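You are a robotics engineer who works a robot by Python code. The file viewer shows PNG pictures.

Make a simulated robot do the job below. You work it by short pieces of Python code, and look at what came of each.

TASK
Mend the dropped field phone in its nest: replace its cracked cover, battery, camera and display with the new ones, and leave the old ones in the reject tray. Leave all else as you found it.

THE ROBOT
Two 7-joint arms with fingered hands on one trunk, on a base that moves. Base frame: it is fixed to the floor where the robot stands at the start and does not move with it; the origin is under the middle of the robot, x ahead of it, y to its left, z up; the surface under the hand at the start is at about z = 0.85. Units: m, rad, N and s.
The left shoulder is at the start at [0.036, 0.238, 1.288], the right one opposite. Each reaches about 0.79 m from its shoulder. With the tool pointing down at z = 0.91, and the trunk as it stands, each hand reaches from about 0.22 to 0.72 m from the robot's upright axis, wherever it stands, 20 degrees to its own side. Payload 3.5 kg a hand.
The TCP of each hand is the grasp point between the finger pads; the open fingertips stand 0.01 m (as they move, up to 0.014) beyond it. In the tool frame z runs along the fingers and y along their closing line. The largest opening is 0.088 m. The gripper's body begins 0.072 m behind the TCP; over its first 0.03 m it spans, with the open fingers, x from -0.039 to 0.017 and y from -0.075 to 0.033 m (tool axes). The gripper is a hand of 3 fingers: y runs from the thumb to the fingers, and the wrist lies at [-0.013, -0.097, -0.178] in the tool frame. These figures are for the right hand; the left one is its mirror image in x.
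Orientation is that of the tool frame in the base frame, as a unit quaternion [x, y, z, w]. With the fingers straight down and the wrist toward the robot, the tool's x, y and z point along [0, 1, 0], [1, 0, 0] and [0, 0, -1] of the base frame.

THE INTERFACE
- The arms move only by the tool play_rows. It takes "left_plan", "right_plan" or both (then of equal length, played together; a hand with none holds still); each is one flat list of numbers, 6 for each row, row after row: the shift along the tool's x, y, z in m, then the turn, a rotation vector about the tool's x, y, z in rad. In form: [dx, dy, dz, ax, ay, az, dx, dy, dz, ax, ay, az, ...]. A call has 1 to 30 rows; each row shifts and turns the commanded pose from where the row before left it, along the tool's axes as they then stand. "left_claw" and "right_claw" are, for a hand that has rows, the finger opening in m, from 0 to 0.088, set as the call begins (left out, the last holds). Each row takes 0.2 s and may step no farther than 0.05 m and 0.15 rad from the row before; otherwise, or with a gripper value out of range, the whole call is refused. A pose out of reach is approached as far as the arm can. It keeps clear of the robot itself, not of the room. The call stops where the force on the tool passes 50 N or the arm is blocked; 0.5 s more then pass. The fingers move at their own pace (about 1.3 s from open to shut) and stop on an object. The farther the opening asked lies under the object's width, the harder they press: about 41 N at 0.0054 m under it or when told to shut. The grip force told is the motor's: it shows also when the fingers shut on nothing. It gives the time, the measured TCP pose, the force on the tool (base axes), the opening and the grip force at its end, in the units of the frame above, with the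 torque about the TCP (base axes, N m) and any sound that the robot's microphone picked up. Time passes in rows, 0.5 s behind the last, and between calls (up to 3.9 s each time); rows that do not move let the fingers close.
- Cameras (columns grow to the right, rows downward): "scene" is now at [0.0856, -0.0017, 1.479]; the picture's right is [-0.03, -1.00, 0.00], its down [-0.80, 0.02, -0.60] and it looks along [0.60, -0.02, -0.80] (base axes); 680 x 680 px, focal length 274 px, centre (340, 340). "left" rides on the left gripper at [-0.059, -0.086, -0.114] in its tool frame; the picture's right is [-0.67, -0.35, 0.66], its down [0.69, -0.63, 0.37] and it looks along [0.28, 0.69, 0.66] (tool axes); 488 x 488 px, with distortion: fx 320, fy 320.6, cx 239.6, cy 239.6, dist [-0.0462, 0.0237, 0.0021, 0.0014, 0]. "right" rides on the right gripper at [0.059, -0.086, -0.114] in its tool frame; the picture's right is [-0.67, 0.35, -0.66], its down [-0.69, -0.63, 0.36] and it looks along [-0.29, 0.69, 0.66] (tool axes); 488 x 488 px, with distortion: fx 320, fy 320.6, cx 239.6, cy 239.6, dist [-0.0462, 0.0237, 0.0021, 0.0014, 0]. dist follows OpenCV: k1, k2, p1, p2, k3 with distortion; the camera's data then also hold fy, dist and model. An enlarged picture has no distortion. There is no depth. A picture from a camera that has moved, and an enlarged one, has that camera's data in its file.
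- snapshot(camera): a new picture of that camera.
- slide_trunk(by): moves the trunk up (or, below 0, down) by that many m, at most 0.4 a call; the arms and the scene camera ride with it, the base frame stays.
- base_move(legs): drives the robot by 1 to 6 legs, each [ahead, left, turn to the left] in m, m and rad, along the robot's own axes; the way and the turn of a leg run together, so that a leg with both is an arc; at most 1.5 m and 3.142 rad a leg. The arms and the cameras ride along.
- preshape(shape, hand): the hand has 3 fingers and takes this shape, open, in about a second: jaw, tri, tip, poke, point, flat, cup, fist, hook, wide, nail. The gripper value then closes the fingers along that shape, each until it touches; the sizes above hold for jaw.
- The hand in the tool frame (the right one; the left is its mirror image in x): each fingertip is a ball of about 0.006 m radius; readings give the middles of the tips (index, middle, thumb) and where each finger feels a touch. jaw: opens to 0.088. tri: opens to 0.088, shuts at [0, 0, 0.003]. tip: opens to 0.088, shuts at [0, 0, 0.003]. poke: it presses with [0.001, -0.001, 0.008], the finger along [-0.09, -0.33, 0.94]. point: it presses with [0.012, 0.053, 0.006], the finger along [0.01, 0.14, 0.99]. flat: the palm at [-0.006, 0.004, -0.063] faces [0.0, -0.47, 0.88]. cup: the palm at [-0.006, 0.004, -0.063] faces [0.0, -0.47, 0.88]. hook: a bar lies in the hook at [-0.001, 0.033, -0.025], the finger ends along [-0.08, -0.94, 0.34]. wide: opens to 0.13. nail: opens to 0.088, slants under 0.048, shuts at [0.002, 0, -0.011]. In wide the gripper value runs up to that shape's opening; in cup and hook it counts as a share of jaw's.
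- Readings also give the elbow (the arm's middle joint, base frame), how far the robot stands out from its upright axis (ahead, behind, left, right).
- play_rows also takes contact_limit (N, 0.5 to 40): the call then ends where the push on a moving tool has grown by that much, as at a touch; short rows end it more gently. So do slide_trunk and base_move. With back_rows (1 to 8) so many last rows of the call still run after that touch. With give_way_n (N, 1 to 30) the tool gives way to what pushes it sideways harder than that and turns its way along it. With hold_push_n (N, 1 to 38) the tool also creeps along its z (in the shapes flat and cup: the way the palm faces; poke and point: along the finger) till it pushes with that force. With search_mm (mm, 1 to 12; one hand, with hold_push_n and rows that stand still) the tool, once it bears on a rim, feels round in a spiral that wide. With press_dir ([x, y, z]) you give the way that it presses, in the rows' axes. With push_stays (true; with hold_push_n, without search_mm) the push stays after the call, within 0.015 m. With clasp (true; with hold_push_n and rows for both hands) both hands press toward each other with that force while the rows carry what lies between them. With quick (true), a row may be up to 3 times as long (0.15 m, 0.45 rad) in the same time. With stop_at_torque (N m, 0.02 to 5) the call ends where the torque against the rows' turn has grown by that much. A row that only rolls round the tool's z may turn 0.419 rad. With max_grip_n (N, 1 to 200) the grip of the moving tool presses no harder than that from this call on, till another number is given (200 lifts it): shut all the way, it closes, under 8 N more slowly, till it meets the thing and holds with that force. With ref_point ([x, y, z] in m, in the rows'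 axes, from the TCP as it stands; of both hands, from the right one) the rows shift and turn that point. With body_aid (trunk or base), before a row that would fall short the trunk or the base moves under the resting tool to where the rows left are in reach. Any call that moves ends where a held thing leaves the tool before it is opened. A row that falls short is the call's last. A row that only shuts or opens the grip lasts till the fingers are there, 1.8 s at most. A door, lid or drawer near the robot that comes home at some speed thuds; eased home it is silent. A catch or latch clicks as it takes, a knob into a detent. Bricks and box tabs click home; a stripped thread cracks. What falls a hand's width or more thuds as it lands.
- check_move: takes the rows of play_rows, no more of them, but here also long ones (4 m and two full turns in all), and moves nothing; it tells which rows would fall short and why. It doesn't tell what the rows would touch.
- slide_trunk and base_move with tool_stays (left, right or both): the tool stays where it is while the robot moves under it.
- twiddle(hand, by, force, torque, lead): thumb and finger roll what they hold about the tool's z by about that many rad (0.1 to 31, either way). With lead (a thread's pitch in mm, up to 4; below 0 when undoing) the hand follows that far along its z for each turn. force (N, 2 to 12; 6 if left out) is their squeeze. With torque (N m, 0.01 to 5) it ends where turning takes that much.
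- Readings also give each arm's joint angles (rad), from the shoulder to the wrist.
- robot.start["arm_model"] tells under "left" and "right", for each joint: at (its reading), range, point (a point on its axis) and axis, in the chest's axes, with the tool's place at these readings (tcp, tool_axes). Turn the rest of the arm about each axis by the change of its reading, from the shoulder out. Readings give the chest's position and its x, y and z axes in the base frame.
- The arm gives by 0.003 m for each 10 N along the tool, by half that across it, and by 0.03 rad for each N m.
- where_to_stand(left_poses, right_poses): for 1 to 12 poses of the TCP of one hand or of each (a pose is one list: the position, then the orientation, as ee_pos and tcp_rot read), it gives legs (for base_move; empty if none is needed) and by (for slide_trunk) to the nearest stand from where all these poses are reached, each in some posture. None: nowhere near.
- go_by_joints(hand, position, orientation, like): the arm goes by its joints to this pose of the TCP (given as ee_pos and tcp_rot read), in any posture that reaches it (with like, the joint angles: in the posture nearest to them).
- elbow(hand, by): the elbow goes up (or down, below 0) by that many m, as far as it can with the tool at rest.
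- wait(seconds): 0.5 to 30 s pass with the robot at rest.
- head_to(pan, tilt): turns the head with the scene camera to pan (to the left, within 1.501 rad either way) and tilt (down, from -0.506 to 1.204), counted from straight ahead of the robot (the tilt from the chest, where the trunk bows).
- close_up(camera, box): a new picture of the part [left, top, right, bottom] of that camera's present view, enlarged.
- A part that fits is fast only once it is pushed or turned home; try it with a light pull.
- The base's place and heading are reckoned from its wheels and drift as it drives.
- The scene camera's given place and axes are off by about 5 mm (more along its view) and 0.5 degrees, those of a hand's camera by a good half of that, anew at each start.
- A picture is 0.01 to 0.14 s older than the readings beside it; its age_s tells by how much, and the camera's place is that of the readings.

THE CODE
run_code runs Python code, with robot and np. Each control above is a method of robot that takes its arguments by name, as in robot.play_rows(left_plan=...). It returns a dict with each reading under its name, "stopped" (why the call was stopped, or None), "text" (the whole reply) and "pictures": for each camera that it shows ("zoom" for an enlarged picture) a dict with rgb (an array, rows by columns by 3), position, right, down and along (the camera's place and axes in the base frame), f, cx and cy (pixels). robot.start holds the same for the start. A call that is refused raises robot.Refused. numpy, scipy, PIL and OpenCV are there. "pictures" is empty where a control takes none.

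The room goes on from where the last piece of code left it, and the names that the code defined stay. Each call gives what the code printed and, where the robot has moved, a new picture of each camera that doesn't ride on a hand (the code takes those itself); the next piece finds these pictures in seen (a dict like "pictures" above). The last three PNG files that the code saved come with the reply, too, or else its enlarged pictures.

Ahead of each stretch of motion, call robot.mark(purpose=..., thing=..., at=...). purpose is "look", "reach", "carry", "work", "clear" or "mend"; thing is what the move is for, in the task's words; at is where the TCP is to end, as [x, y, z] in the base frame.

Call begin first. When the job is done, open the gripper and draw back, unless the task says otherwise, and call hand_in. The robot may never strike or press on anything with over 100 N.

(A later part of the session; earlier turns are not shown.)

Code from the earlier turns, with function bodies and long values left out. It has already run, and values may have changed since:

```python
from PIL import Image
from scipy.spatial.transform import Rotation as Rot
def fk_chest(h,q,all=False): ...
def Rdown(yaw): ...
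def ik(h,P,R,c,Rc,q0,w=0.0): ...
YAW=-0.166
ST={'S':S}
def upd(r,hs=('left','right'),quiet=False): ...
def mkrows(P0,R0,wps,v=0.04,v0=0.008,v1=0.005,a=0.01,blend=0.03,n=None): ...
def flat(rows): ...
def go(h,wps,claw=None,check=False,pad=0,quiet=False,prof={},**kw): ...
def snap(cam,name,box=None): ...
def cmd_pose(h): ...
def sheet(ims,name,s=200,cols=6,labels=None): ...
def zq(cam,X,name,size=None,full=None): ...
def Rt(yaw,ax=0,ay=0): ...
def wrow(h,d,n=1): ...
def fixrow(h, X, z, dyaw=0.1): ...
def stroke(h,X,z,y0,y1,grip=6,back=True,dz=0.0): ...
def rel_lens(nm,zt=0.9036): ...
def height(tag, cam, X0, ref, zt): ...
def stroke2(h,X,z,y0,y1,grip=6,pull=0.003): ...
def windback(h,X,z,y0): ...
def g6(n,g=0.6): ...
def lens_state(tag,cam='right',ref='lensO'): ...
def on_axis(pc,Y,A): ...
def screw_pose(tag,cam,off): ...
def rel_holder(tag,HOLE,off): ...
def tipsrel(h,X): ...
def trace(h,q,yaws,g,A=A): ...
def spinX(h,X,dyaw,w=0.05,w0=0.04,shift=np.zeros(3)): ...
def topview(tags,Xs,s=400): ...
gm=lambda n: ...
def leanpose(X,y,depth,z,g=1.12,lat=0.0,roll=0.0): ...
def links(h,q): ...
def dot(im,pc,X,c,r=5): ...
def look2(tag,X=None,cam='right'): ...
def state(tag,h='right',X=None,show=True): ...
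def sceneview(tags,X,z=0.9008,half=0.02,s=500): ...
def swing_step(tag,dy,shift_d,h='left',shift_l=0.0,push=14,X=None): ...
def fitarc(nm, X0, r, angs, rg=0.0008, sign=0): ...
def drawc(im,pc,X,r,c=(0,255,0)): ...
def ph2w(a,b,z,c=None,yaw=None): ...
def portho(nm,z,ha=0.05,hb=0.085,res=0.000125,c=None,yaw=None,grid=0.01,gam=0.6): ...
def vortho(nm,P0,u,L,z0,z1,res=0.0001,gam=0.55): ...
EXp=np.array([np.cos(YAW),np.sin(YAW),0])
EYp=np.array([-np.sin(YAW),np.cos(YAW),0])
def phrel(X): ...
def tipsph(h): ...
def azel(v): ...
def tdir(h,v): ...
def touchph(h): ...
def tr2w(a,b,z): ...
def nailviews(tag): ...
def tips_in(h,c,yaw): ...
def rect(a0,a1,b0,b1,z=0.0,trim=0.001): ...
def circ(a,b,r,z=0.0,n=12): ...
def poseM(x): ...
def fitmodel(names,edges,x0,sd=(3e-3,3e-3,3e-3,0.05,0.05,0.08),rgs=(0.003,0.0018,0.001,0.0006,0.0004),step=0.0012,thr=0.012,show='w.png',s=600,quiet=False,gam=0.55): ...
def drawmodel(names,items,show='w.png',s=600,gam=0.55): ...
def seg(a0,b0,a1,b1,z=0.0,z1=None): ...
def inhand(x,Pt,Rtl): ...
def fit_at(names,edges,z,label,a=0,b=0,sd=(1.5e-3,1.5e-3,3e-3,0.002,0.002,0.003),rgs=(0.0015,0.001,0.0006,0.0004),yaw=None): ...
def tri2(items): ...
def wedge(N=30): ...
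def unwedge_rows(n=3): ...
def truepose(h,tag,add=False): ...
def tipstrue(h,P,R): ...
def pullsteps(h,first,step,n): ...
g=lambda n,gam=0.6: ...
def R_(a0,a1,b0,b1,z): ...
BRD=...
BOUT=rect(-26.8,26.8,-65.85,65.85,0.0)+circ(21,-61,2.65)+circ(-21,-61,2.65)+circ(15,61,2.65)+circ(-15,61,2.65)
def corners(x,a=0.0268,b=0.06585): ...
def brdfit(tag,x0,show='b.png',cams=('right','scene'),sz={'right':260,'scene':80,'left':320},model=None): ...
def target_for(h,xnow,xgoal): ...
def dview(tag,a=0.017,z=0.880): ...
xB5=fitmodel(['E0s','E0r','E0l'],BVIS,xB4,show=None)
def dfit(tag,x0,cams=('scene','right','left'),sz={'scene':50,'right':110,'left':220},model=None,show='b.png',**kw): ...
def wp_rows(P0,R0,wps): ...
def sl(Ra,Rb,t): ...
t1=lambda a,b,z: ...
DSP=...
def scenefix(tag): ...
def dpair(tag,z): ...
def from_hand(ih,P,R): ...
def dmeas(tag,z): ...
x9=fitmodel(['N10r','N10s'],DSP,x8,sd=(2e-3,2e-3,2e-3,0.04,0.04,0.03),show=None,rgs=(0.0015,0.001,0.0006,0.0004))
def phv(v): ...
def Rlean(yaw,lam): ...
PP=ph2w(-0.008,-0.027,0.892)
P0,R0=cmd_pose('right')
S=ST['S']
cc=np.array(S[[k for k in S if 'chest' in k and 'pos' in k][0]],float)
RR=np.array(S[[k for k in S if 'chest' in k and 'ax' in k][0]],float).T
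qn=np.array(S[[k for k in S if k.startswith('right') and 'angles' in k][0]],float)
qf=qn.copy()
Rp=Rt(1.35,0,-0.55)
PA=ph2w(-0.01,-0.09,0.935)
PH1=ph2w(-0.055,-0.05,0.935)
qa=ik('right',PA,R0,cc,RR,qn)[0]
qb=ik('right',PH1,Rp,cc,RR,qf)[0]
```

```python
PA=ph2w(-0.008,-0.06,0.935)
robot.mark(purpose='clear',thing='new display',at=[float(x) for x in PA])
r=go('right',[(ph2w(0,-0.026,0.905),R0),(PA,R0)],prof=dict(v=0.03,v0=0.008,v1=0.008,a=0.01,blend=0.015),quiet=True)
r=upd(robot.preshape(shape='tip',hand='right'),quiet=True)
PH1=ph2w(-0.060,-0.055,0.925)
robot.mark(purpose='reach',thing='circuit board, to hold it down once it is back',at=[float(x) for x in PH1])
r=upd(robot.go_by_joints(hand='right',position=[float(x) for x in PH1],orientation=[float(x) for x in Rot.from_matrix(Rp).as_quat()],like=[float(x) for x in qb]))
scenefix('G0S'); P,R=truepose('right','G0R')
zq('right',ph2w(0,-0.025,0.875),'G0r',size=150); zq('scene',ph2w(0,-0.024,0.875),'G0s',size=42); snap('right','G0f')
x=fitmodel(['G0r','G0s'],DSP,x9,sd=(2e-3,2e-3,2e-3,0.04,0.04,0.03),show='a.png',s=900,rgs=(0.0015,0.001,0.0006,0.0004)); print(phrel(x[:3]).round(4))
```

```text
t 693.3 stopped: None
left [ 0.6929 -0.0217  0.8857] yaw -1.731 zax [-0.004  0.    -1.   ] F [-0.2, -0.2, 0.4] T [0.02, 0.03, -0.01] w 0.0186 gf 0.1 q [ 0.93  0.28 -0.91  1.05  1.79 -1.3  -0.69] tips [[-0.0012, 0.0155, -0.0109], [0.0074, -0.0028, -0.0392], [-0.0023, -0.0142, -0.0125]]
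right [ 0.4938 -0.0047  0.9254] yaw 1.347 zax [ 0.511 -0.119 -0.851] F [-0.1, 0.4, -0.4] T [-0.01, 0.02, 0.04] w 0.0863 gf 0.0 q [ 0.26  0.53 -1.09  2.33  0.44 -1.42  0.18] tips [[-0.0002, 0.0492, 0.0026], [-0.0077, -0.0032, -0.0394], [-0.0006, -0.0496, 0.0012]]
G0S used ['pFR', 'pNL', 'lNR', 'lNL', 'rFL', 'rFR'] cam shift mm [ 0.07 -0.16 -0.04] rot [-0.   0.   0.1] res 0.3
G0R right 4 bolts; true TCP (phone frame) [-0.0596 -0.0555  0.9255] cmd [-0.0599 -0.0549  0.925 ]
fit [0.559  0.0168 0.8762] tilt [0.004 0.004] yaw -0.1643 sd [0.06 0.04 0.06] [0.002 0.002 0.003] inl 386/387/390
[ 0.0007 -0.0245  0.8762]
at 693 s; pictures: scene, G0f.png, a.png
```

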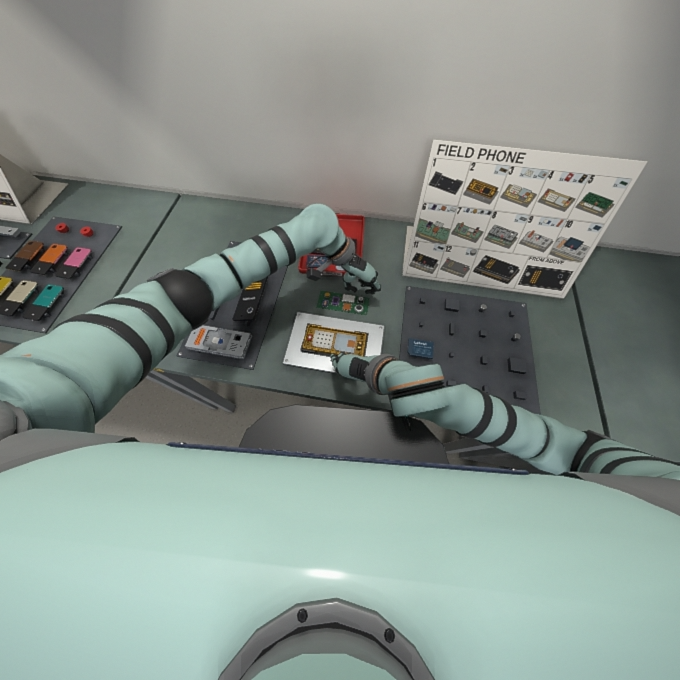

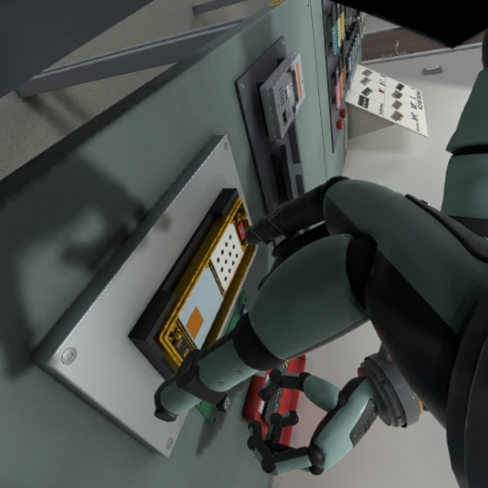

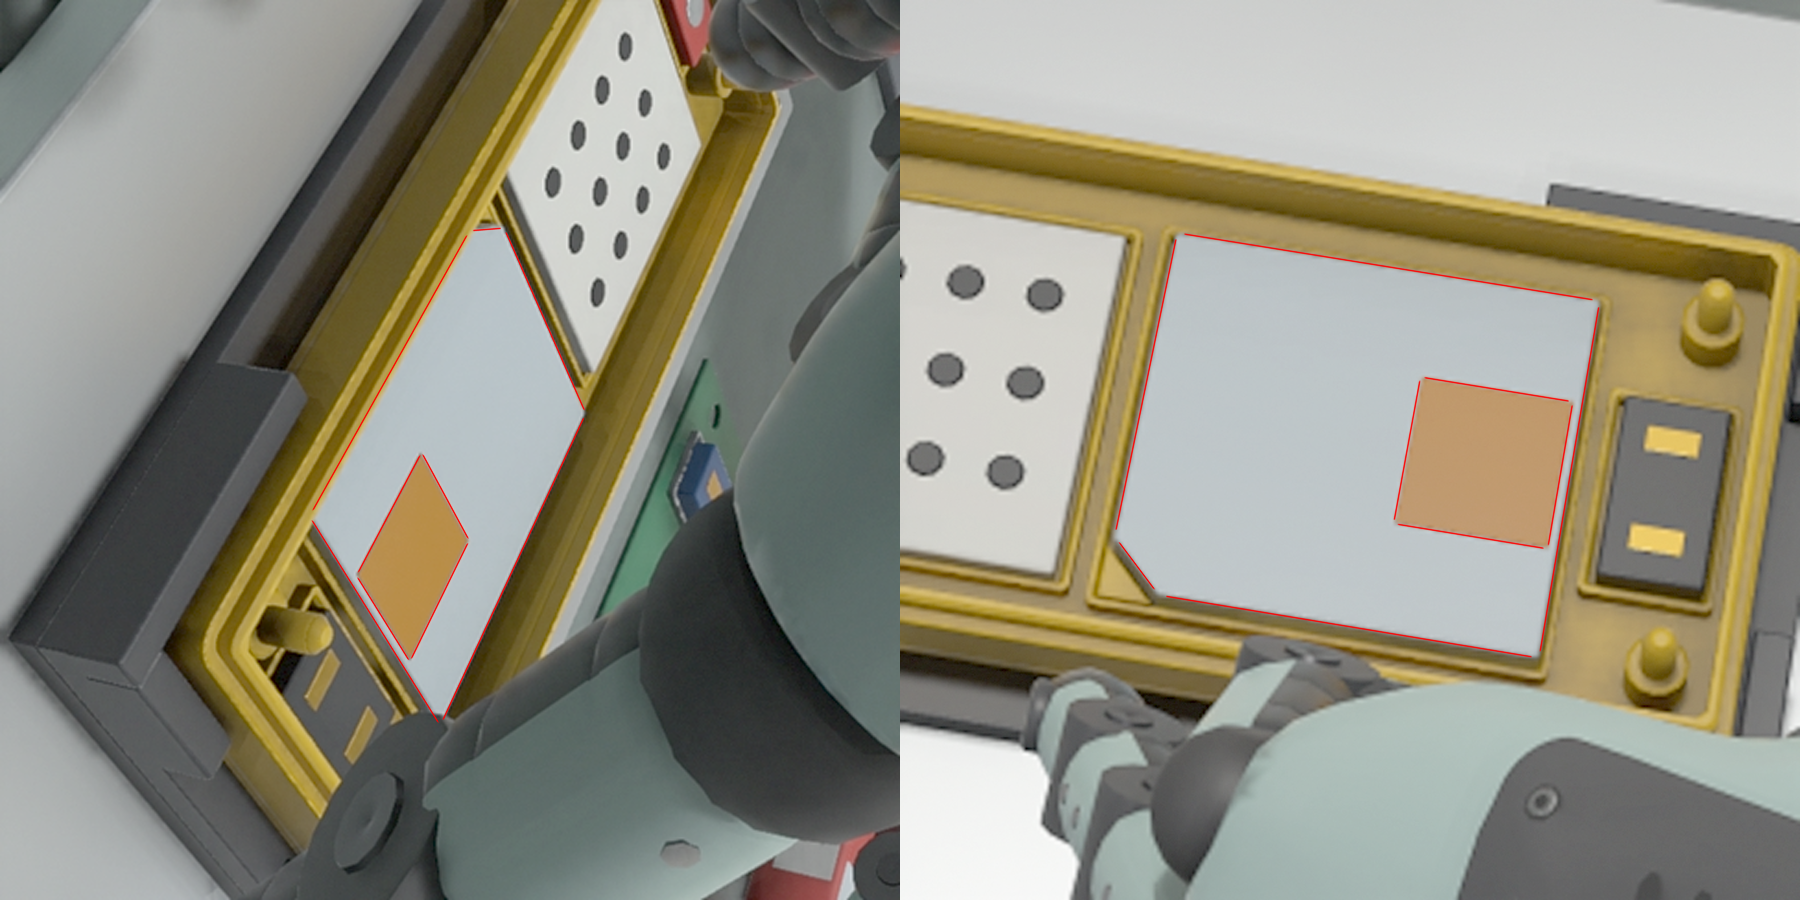

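```python
for n,it in {'earF':[('G0r',(361,733)),('G0s',(772,441))],'earN':[('G0r',(322,681)),('G0s',(756,541))],'keyF':[('G0r',(597,292)),('G0s',(144,294))],'keyM':[('G0r',(576,239)),('G0s',(125,383))],'tabNL':[('G0r',(422,454)),('G0s',(494,523))],'tabFL':[('G0r',(468,540)),('G0s',(521,377))]}.items():
    X,res=tri2([(a,b,900) for a,b in it]); print(n,phrel(X).round(4),res)
zq('right',ph2w(0.0,-0.049,0.874),'G0r2',size=70)
A=vortho('G0r2',ph2w(-0.024,-0.0483,0),EXp,0.05,0.869,0.880,res=0.00004); B=vortho('D0b',ph2w(-0.024,-0.0479,0),EXp,0.05,0.869,0.880,res=0.00004)
Cc=vortho('G0s',ph2w(-0.0212,0.008,0),-EYp,0.05,0.869,0.880,res=0.00004); D=vortho('D0r',ph2w(-0.0208,0.008,0),-EYp,0.05,0.869,0.880,res=0.00004)
Image.fromarray(np.vstack([A,B,Cc,D])).save('a.png')
sheet([g('G0r2',0.5),g('D0b',0.5)],'b.png',s=900,cols=2)
```

```text
earF [ 0.0065 -0.0586  0.8767] [0.2, 0.2]
earN [-0.0056 -0.0588  0.8769] [0.0, 0.0]
keyF [0.0126 0.0127 0.8756] [0.1, 0.1]
keyM [0.0014 0.0126 0.8759] [0.0, 0.0]
tabNL [-0.0083 -0.0305  0.8765] [0.1, 0.1]
tabFL [ 0.0097 -0.0303  0.8762] [0.0, 0.0]
at 693 s; pictures: a.png, b.png
```

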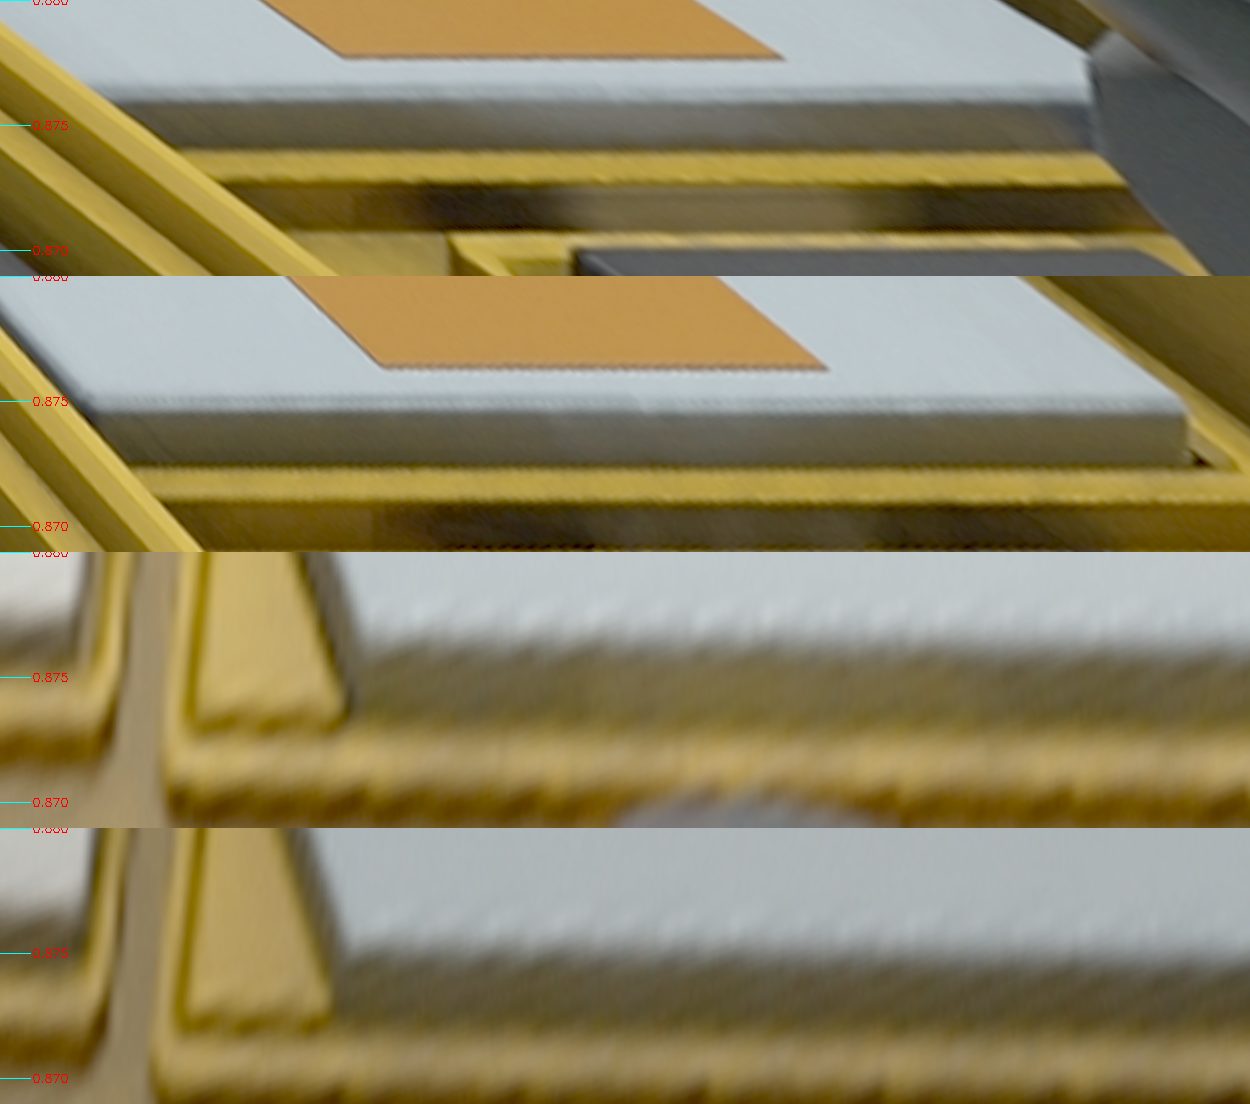

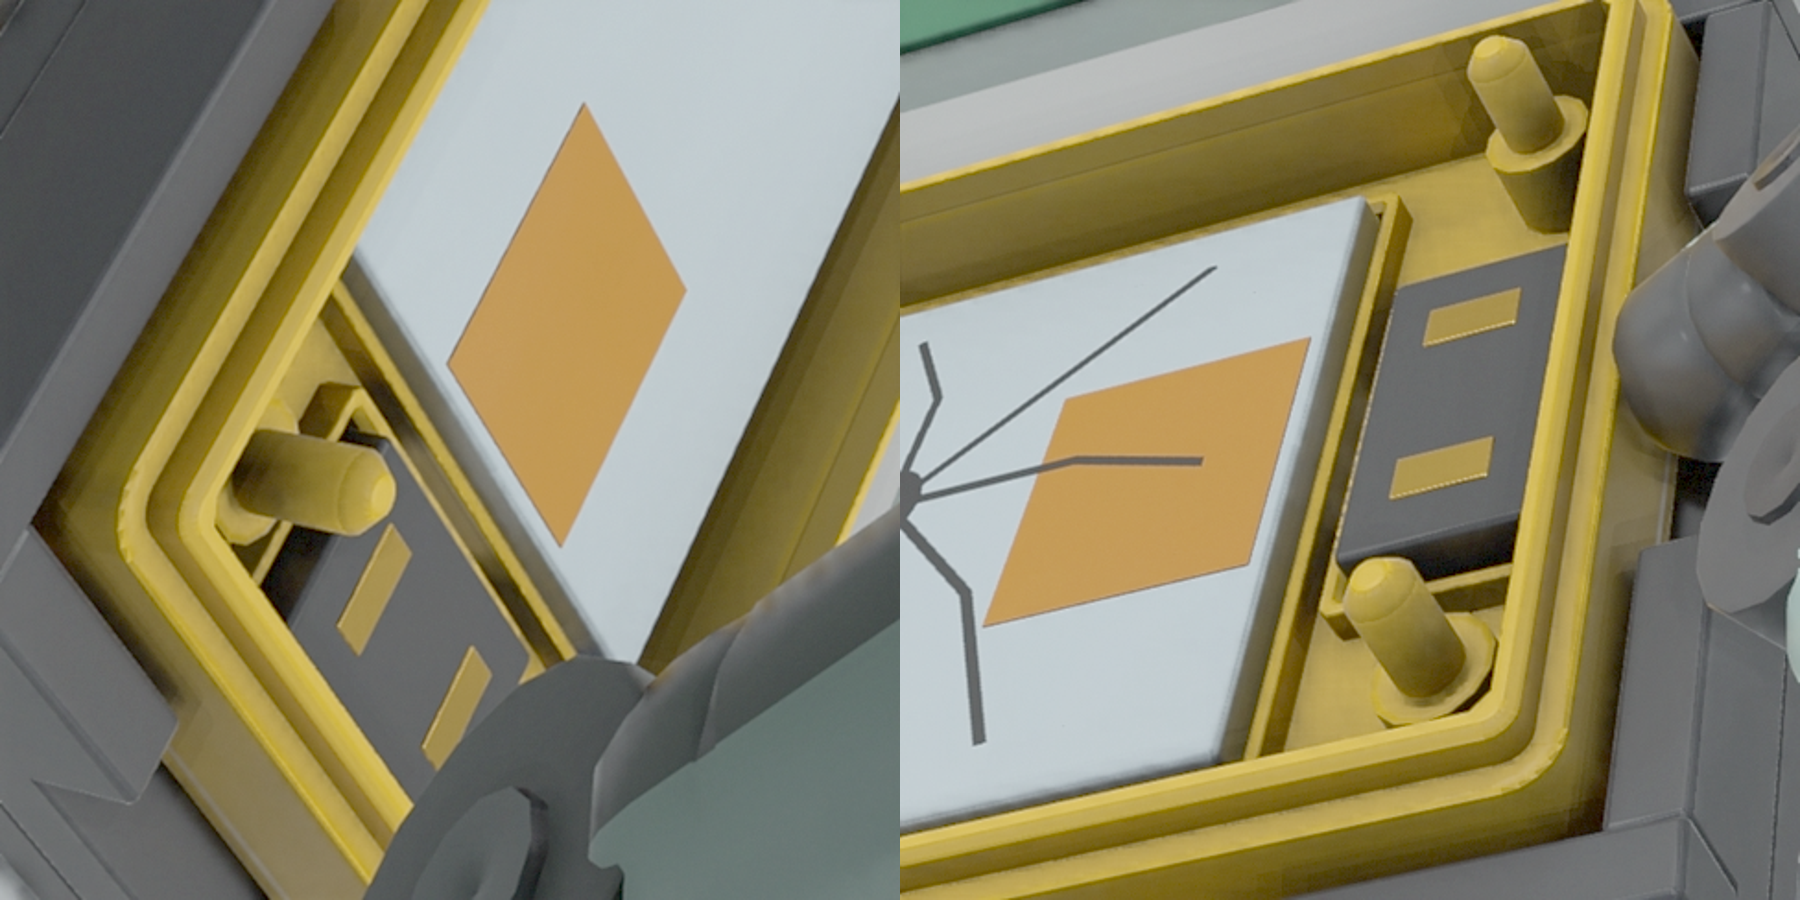

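```python
P,R=truepose('left','H0L')
zq('left',xB5[:3]-0.01*EYp,'H0l',size=300); zq('scene',xB5[:3],'H0s',size=70)
xB6=fitmodel(['H0l','H0s'],BRD+BOUT,xB5,sd=(3e-3,3e-3,1e-3,0.005,0.005,0.05),show='a.png',s=900); print(phrel(xB6[:3]).round(4))
CB=xB6[:3]+poseM(xB6)@np.array([0.0148,-0.0437,0.0088]); print('camera top in tool',(R.T@(CB-P)).round(4), 'tool yaw',np.arctan2(R[1,1],R[0,1]))
```

```text
H0L left 1 bolts; true TCP (phone frame) [ 0.1394 -0.04    0.8864] cmd [ 0.1394 -0.0408  0.885 ]
fit [0.685  0.0219 0.852 ] tilt [ 0.008 -0.013] yaw -0.1630 sd [0.05 0.03 0.1 ] [0.002 0.002 0.001] inl 772/987/1124
[0.1241 0.0014 0.852 ]
camera top in tool [-0.0004  0.0023  0.0257] tool yaw -1.732188835233862
at 693 s; pictures: scene, a.png
```

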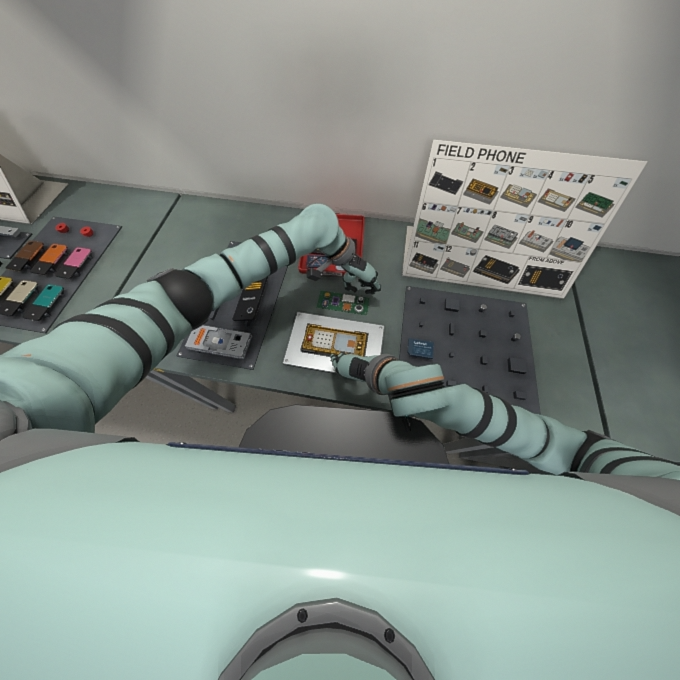

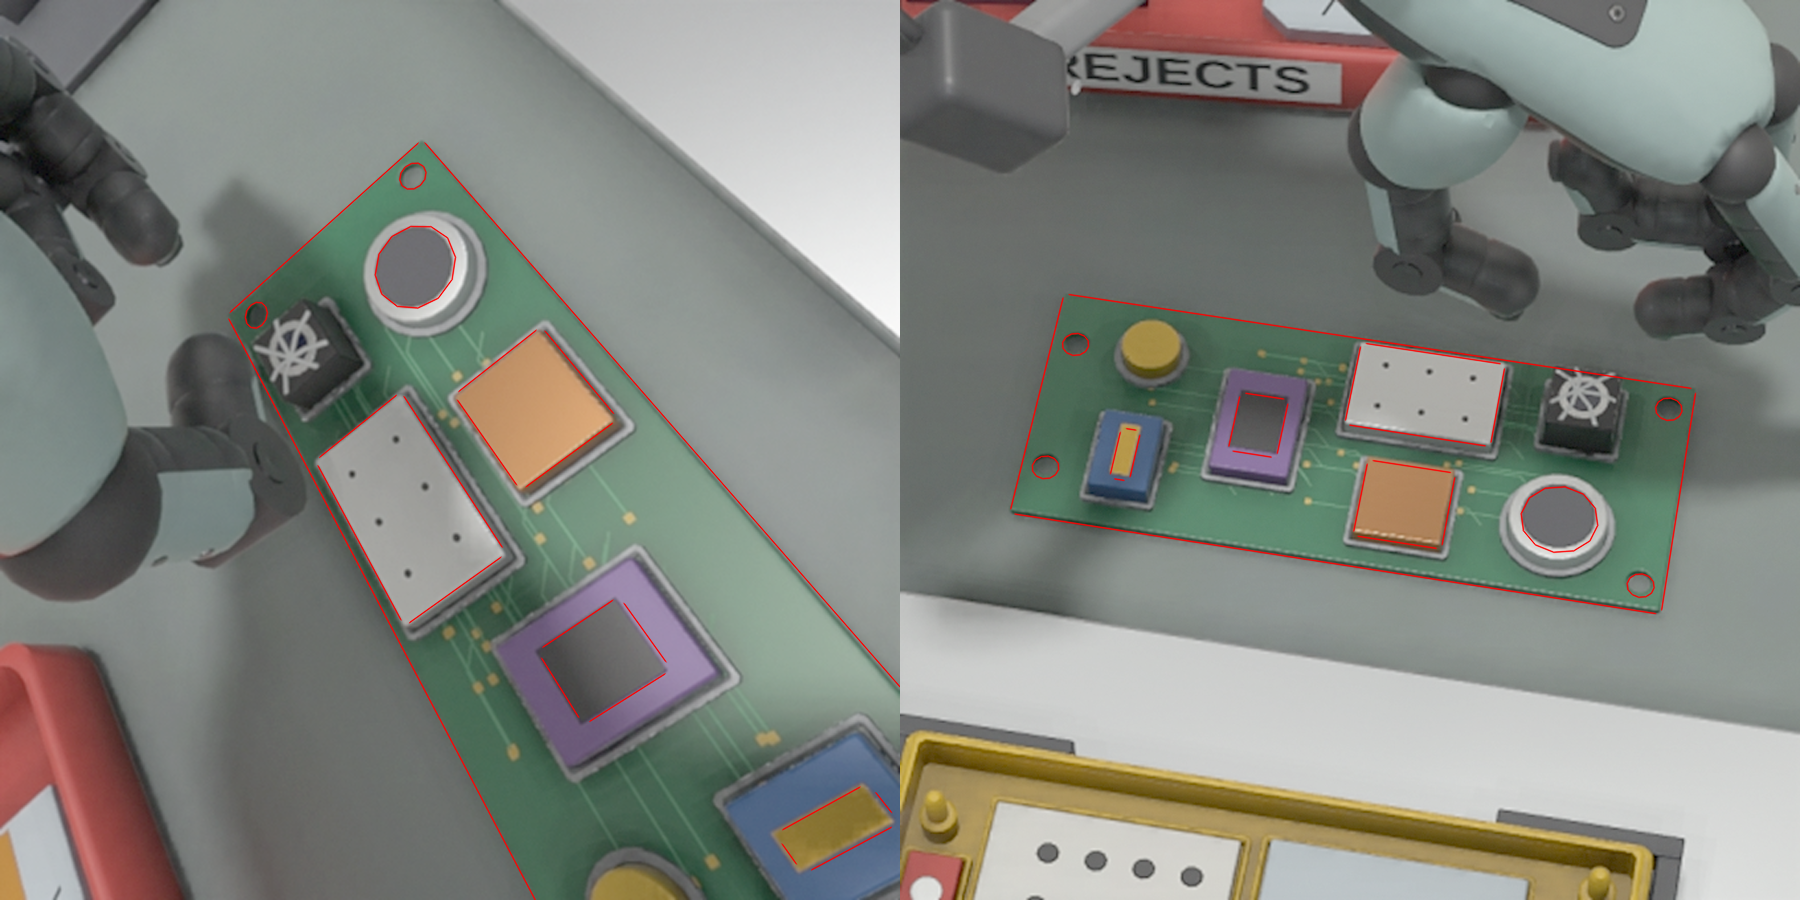

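```python
robot.mark(purpose='reach',thing='circuit board, by its old camera',at=[float(CB[0]),float(CB[1]),0.8485])
rows=[[-0.0003,0.0016,0.010,0,0,0],[0,0.0012,0.011,0,0,0],[0,0,0.008,0,0,0]]
r=upd(robot.play_rows(left_plan=flat(rows),right_plan=[0.]*18,right_claw=0.022),('left',),True)
r=upd(robot.play_rows(left_plan=[0,0,0.002,0,0,0]*5,contact_limit=2.5),('left',))
P,R=truepose('left','H1L'); print('camera top in tool',(R.T@(CB-P)).round(4))
r=upd(robot.play_rows(left_plan=[0.]*6*5,left_claw=0.0,max_grip_n=8,hold_push_n=4),('left',))
zq('left',xB6[:3]-0.01*EYp,'H2l',size=300); zq('scene',xB6[:3],'H2s',size=70); P,R=truepose('left','H2L')
xB7=fitmodel(['H2l','H2s'],BRD+BOUT,xB6,sd=(3e-3,3e-3,1e-3,0.005,0.005,0.05),show='a.png',s=900); print(phrel(xB7[:3]).round(4))
CB=xB7[:3]+poseM(xB7)@np.array([0.0148,-0.0437,0.0088]); print('camera top in tool',(R.T@(CB-P)).round(4))
```

```text
t 696.2 stopped: stopped in row 5 (left hand): the force on the tool changed by as much as was asked; the commanded pose now lies on the row's line, as far along as the tool got
left [ 0.6924 -0.0241  0.8509] yaw -1.731 zax [-0.004  0.    -1.   ] F [0.2, -0.6, 2.2] T [0.03, 0.0, 0.0] w 0.0187 gf 0.0 q [ 0.91  0.21 -0.9   0.91  1.77 -1.25 -0.81] tips [[-0.0012, 0.0155, -0.0109], [0.0074, -0.0028, -0.0392], [-0.0023, -0.0142, -0.0125]]
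  | left_touch: [-, -, [-0.0024, -0.0176, -0.0058]]
  | left joints allow a turn about the tool's z of: [0.349, -2.094]
  | stopped in row 5 (left hand): the force on the tool changed by as much as was asked; the commanded pose now lies on the row's line, as far along as the tool got
H1L left 1 bolts; true TCP (phone frame) [ 0.1391 -0.0436  0.8506] cmd [ 0.1392 -0.0435  0.849 ]
camera top in tool [-0.0002 -0.0013 -0.0101]
t 698.6 stopped: None
left [ 0.6918 -0.0249  0.8487] yaw -1.733 zax [-0.004 -0.002 -1.   ] F [0.3, 0.2, 4.6] T [-0.01, 0.01, 0.0] w 0.0111 gf 8.2 q [ 0.91  0.2  -0.9   0.9   1.77 -1.25 -0.82] tips [[-0.003, 0.01, -0.011], [0.0077, -0.0021, -0.0491], [-0.0016, -0.0118, -0.0132]]
  | left_mean force: [0.58, -0.68, 4.17]
  | left_touch: [[0.0005, 0.0059, -0.0079], -, [-0.0011, -0.0098, -0.0103]]
  | right_mean force: [0.02, 0.01, -0.2]
  | left joints allow a turn about the tool's z of: [0.349, -2.094]
H2L left 1 bolts; true TCP (phone frame) [ 0.1393 -0.0438  0.8491] cmd [ 0.1391 -0.0434  0.848 ]
fit [0.685  0.0224 0.8518] tilt [-0.007 -0.013] yaw -0.1704 sd [0.05 0.04 0.1 ] [0.002 0.003 0.002] inl 583/812/1124
[0.1241 0.0019 0.8518]
camera top in tool [-0.0008 -0.0019 -0.012 ]
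at 699 s; pictures: scene, a.png
```

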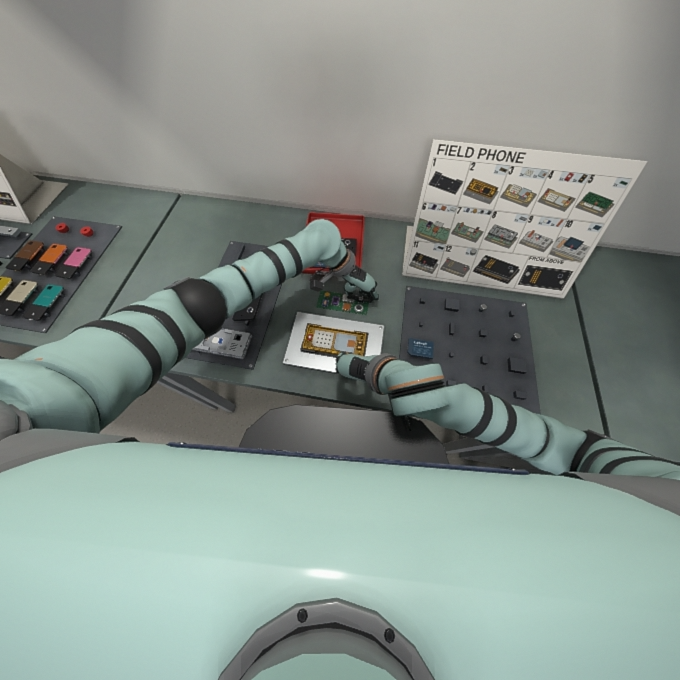

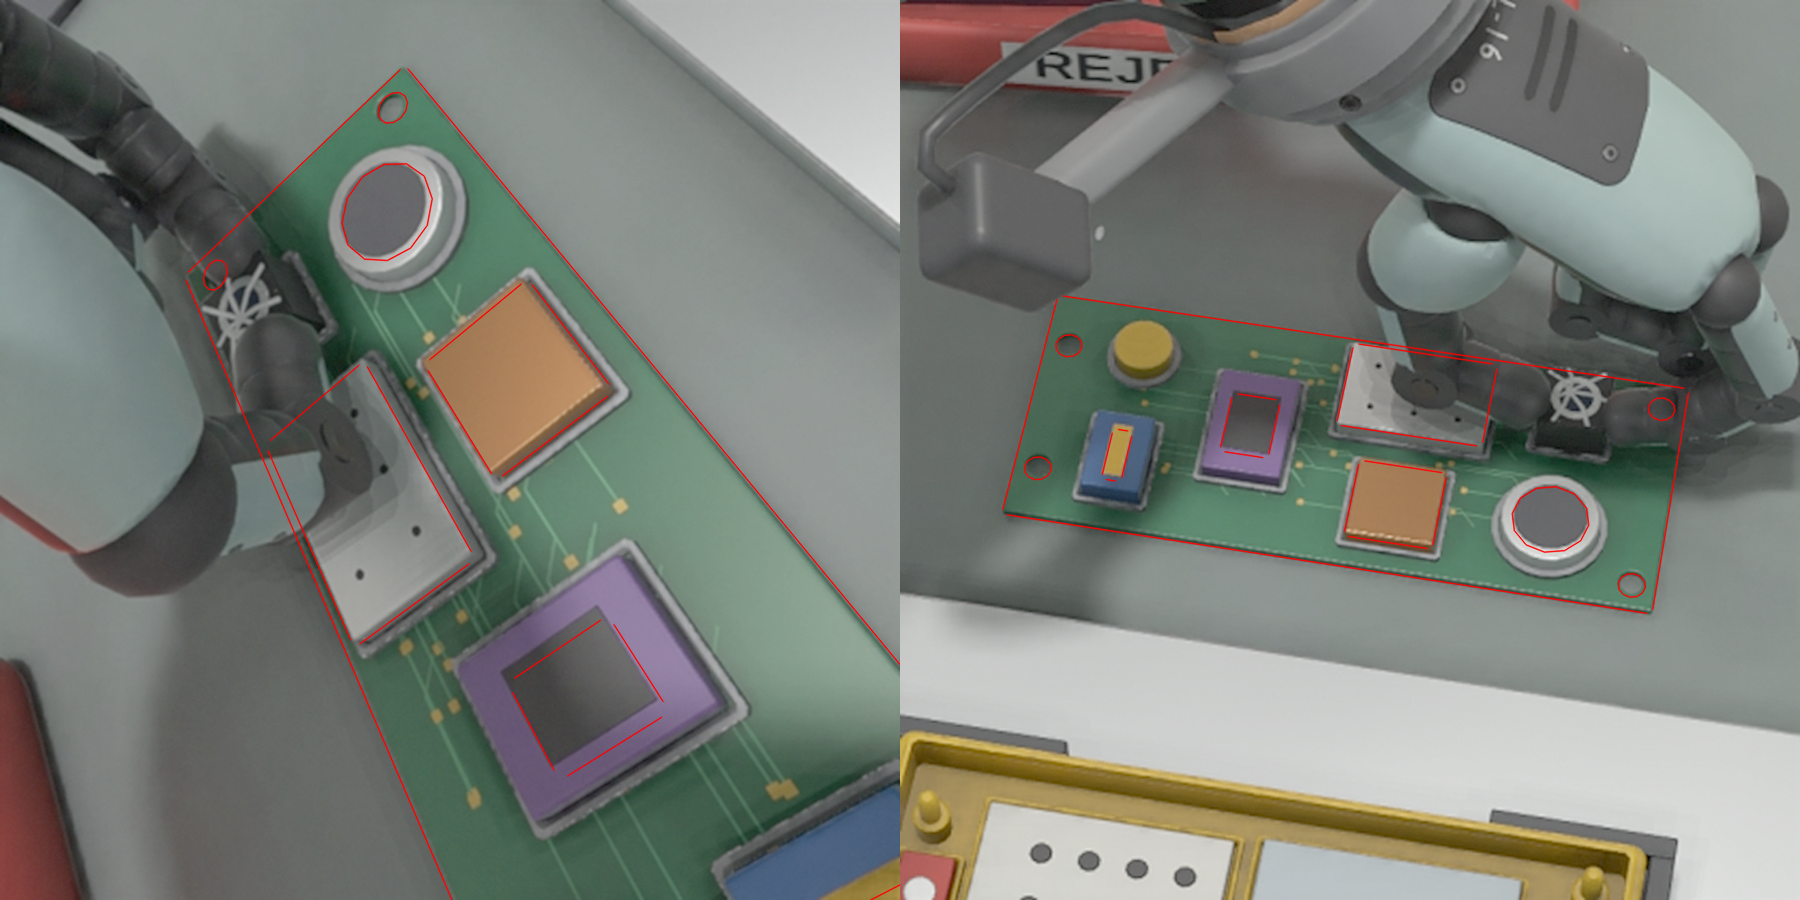

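```python
scenefix('H3S'); truepose('right','H3R')
zq('scene',ph2w(0,0,0.88),'H3s',size=72); zq('scene',ph2w(0,0.055,0.88),'H3sl',size=36); zq('scene',ph2w(0,-0.055,0.88),'H3sr',size=36); zq('right',ph2w(0,-0.01,0.88),'H3r',size=210)
Image.fromarray(np.vstack([portho('H3s',0.878,ha=0.034,hb=0.075,res=0.0001),portho('D0p',0.878,ha=0.034,hb=0.075,res=0.0001)])).save('a.png')
robot.mark(purpose='carry',thing='circuit board, back onto its pins',at=[float(x) for x in ph2w(0.0155,-0.044,0.877)])
r=upd(robot.play_rows(left_plan=[0.]*12+wrow('left',[0,0,0.006],1)+wrow('left',[0,0,0.020],2),left_claw=0.0,max_grip_n=24),('left',))
x0=xB7.copy(); x0[2]+=0.021; x0[3]-=0.045; x0[4]-=0.07
P,R=truepose('left','H4L')
xB8=brdfit('H4',x0,cams=('scene','left'))
```

```text
H3S used ['pFR', 'pNL', 'lNR', 'rFL', 'rFR'] cam shift mm [ 0.05 -0.16  0.01] rot [ 0.   0.2 -0. ] res 0.2
H3R right 4 bolts; true TCP (phone frame) [-0.0598 -0.0557  0.9256] cmd [-0.0601 -0.0555  0.9253]
t 700.2 stopped: None
left [ 0.6925 -0.0227  0.8725] yaw -1.731 zax [-0.004  0.    -1.   ] F [-0.4, -0.9, 0.0] T [-0.03, 0.01, 0.0] w 0.0087 gf 24.7 q [ 0.92  0.26 -0.9   1.01  1.77 -1.28 -0.72] tips [[-0.0033, 0.0097, -0.0102], [0.0077, -0.0021, -0.0491], [-0.0016, -0.0118, -0.0132]]
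  | left_touch: [[-0.0002, 0.0062, -0.0067], -, [0.0004, -0.0077, -0.0083]]
  | left joints allow a turn about the tool's z of: [0.524, -2.094]
H4L left 1 bolts; true TCP (phone frame) [ 0.1383 -0.0426  0.8737] cmd [ 0.1391 -0.0434  0.874 ]
fit [0.6827 0.0224 0.8736] tilt [-0.028 -0.059] yaw -0.1104 sd [0.06 0.04 0.1 ] [0.002 0.003 0.001] inl 688/859/1124
[0.1217 0.0015 0.8736] {'FL': [0.1448, 0.0687, 0.8734], 'FR': [0.1521, -0.0627, 0.877], 'NL': [0.0914, 0.0657, 0.8702], 'NR': [0.0986, -0.0657, 0.8739]}
at 700 s; pictures: scene, a.png, b.png
```

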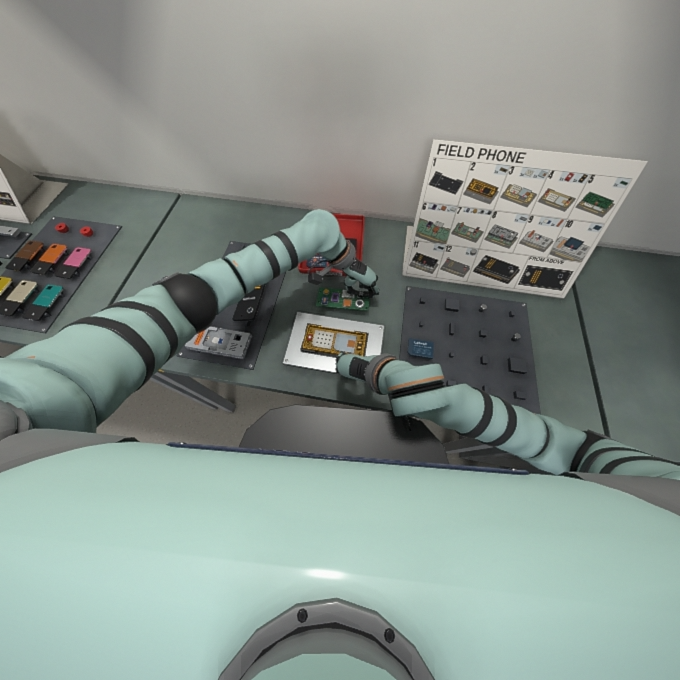

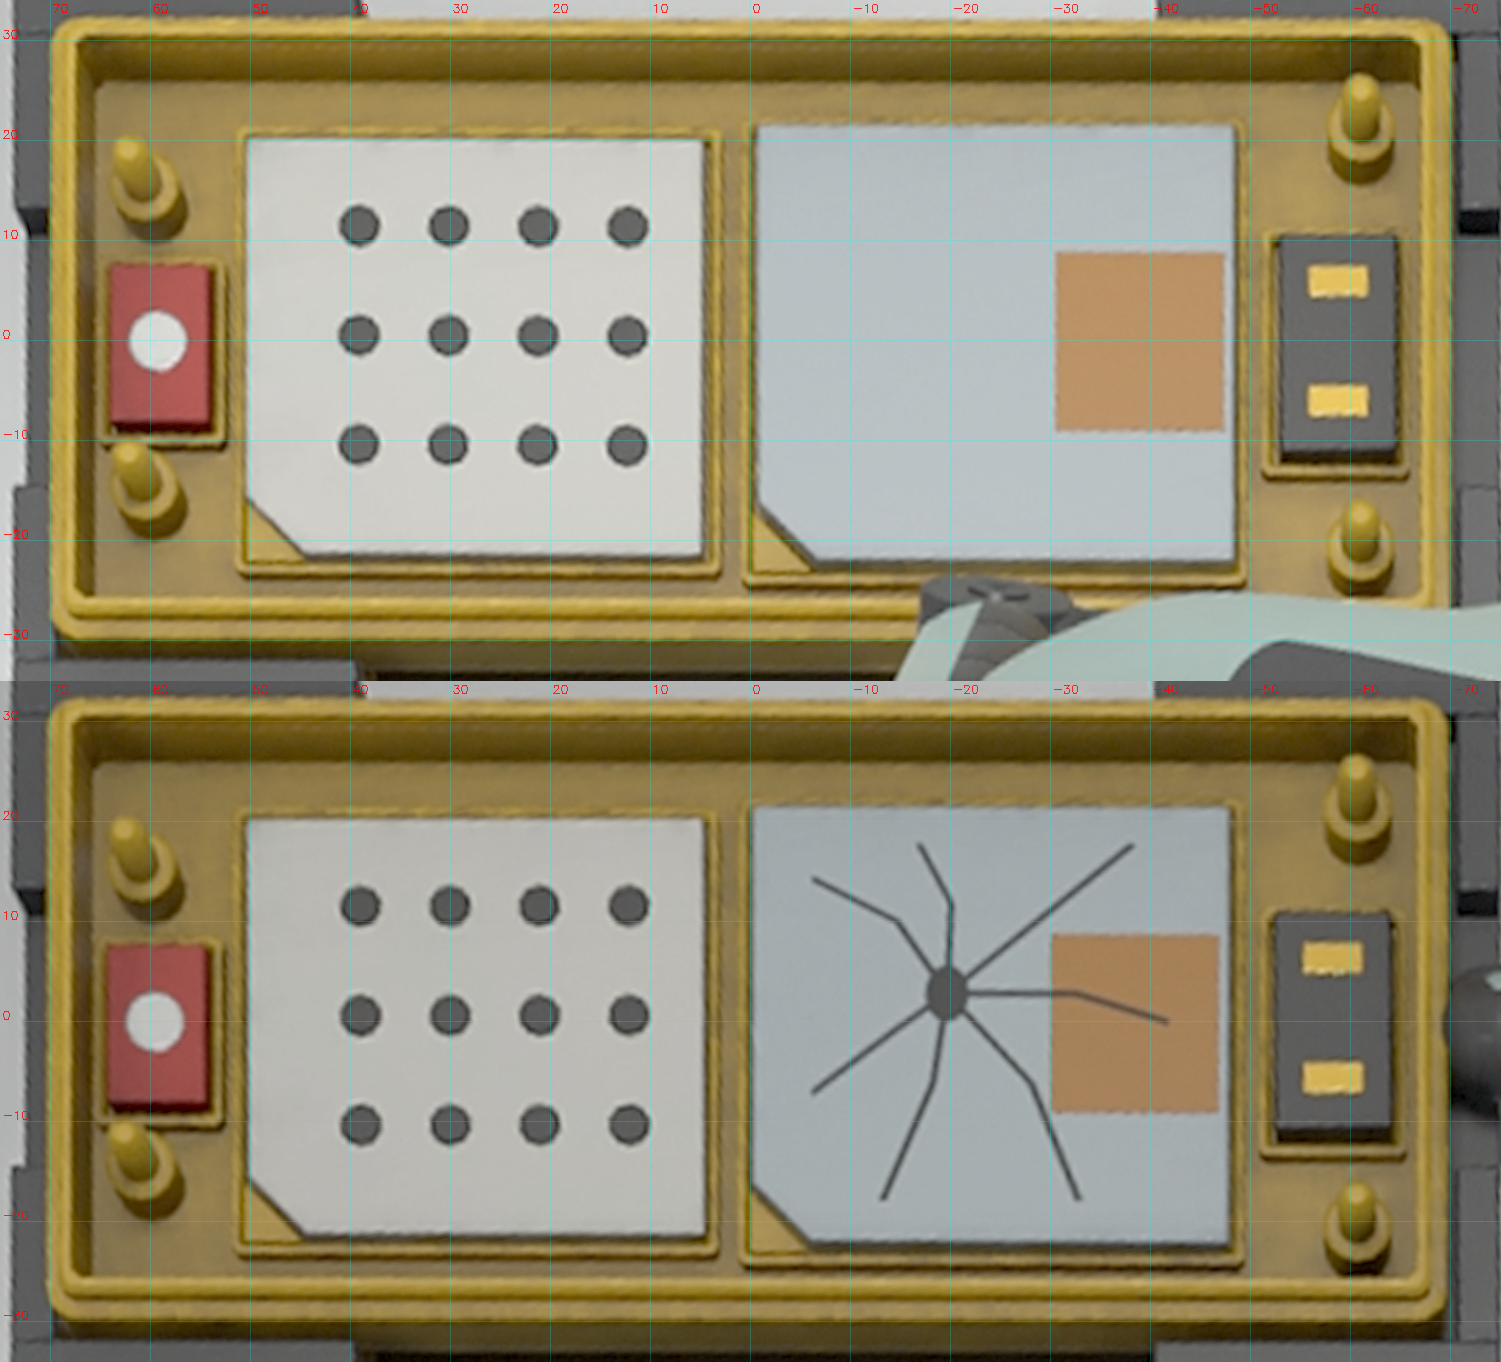

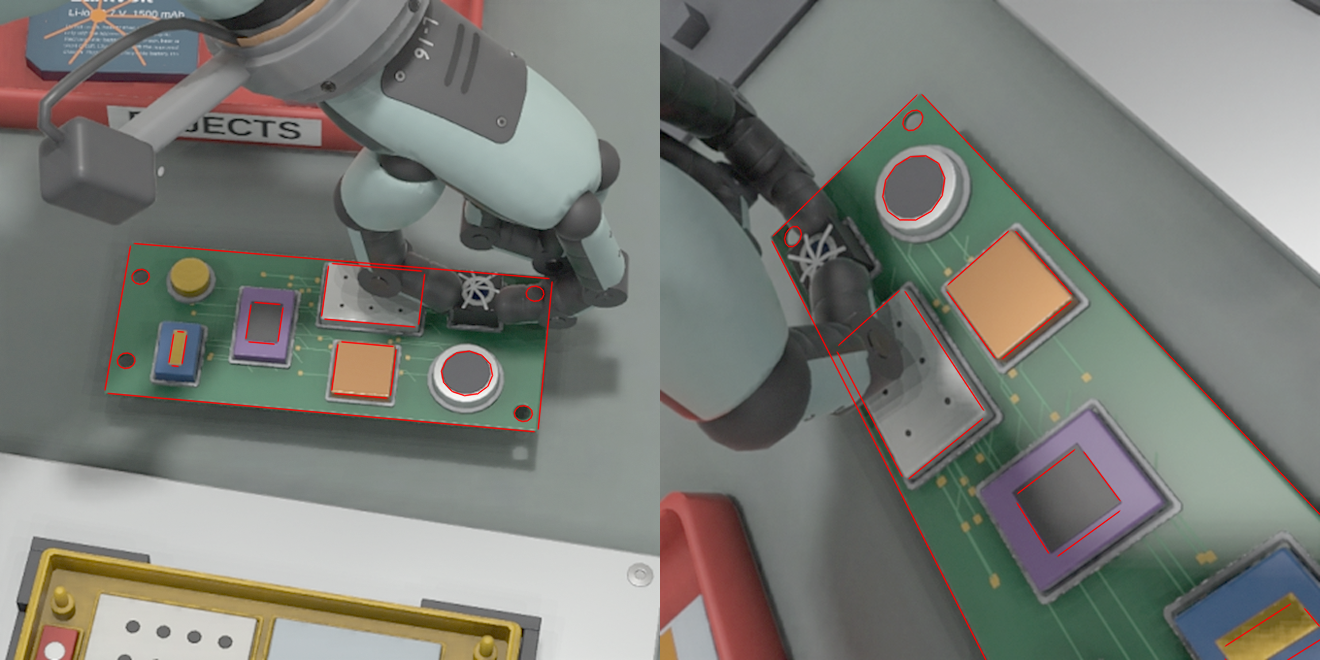

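```python
xg=np.r_[ph2w(0.0004,-0.0004,0.8935),0.012,0.02,YAW]
Pg,Rg=target_for('left',xB8,xg); P0,R0=cmd_pose('left'); print(phrel(Pg))
r=go('left',[(np.r_[P0[:2],0.908],sl(R0,Rg,0.4)),(np.r_[Pg[:2],0.906],Rg),(Pg,Rg)],prof=dict(v=0.03,v0=0.01,v1=0.004,a=0.009,blend=0.014))
def bmeas(tag,x0,cams=('right','scene','left')):
    scenefix(tag+'S'); truepose('right',tag+'R'); P,R=truepose('left',tag+'L')
    x=brdfit(tag,x0,cams=cams,sz={'right':210,'scene':76,'left':320}); print('in hand',inhand(x,P,R)[0].round(4)); 
    print('holes off (a,b) mm',[((phrel(x[:3]+poseM(x)@np.array([a,b,0]))[:2]-[a+0.0004,b-0.0004])*1000).round(1).tolist() for a,b in [(0.015,0.061),(0.021,-0.061),(-0.015,0.061),(-0.021,-0.061)]])
    return x
xB9=bmeas('H5',np.r_[xg[:3],0,0,YAW])
```

```text
[ 0.0151 -0.0462  0.8909]
t 703.1 stopped: None
left [ 0.5681 -0.0078  0.8907] yaw -1.789 zax [-0.073  0.052 -0.996] F [0.5, 0.6, -0.3] T [-0.02, 0.01, -0.04] w 0.0083 gf 24.0 q [ 0.77  0.46 -1.03  1.61  1.67 -1.33 -0.29] tips [[-0.0033, 0.0097, -0.0102], [0.0077, -0.0021, -0.0491], [-0.0016, -0.0118, -0.0132]]
  | left_touch: [[-0.0003, 0.0063, -0.0065], -, [-0.0003, -0.0073, -0.0081]]
  | left joints allow a turn about the tool's z of: [3.84, -1.571]
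H5S used ['pFR', 'pNL', 'lFR', 'lNR', 'lNL', 'rFL', 'rFR'] cam shift mm [-0.05 -0.18  0.02] rot [0.1 0.  0. ] res 0.3
H5R right 4 bolts; true TCP (phone frame) [-0.0596 -0.0554  0.9255] cmd [-0.0601 -0.0555  0.9253]
H5L left 1 bolts; true TCP (phone frame) [ 0.0147 -0.0467  0.8907] cmd [ 0.0151 -0.0462  0.8905]
fit [0.563  0.0392 0.8919] tilt [-0.003 -0.037] yaw -0.1648 sd [0.04 0.03 0.04] [0.001 0.002 0.001] inl 843/1223/1686
[ 0.001  -0.0017  0.8919] {'FL': [0.0277, 0.0642, 0.8927], 'FR': [0.0278, -0.0675, 0.893], 'NL': [-0.0259, 0.0641, 0.8907], 'NR': [-0.0257, -0.0676, 0.8911]}
in hand [-0.0158 -0.0443  0.0016]
holes off (a,b) mm [[0.5, -1.3], [0.6, -1.3], [0.5, -1.3], [0.7, -1.3]]
at 703 s; pictures: scene, b.png
```

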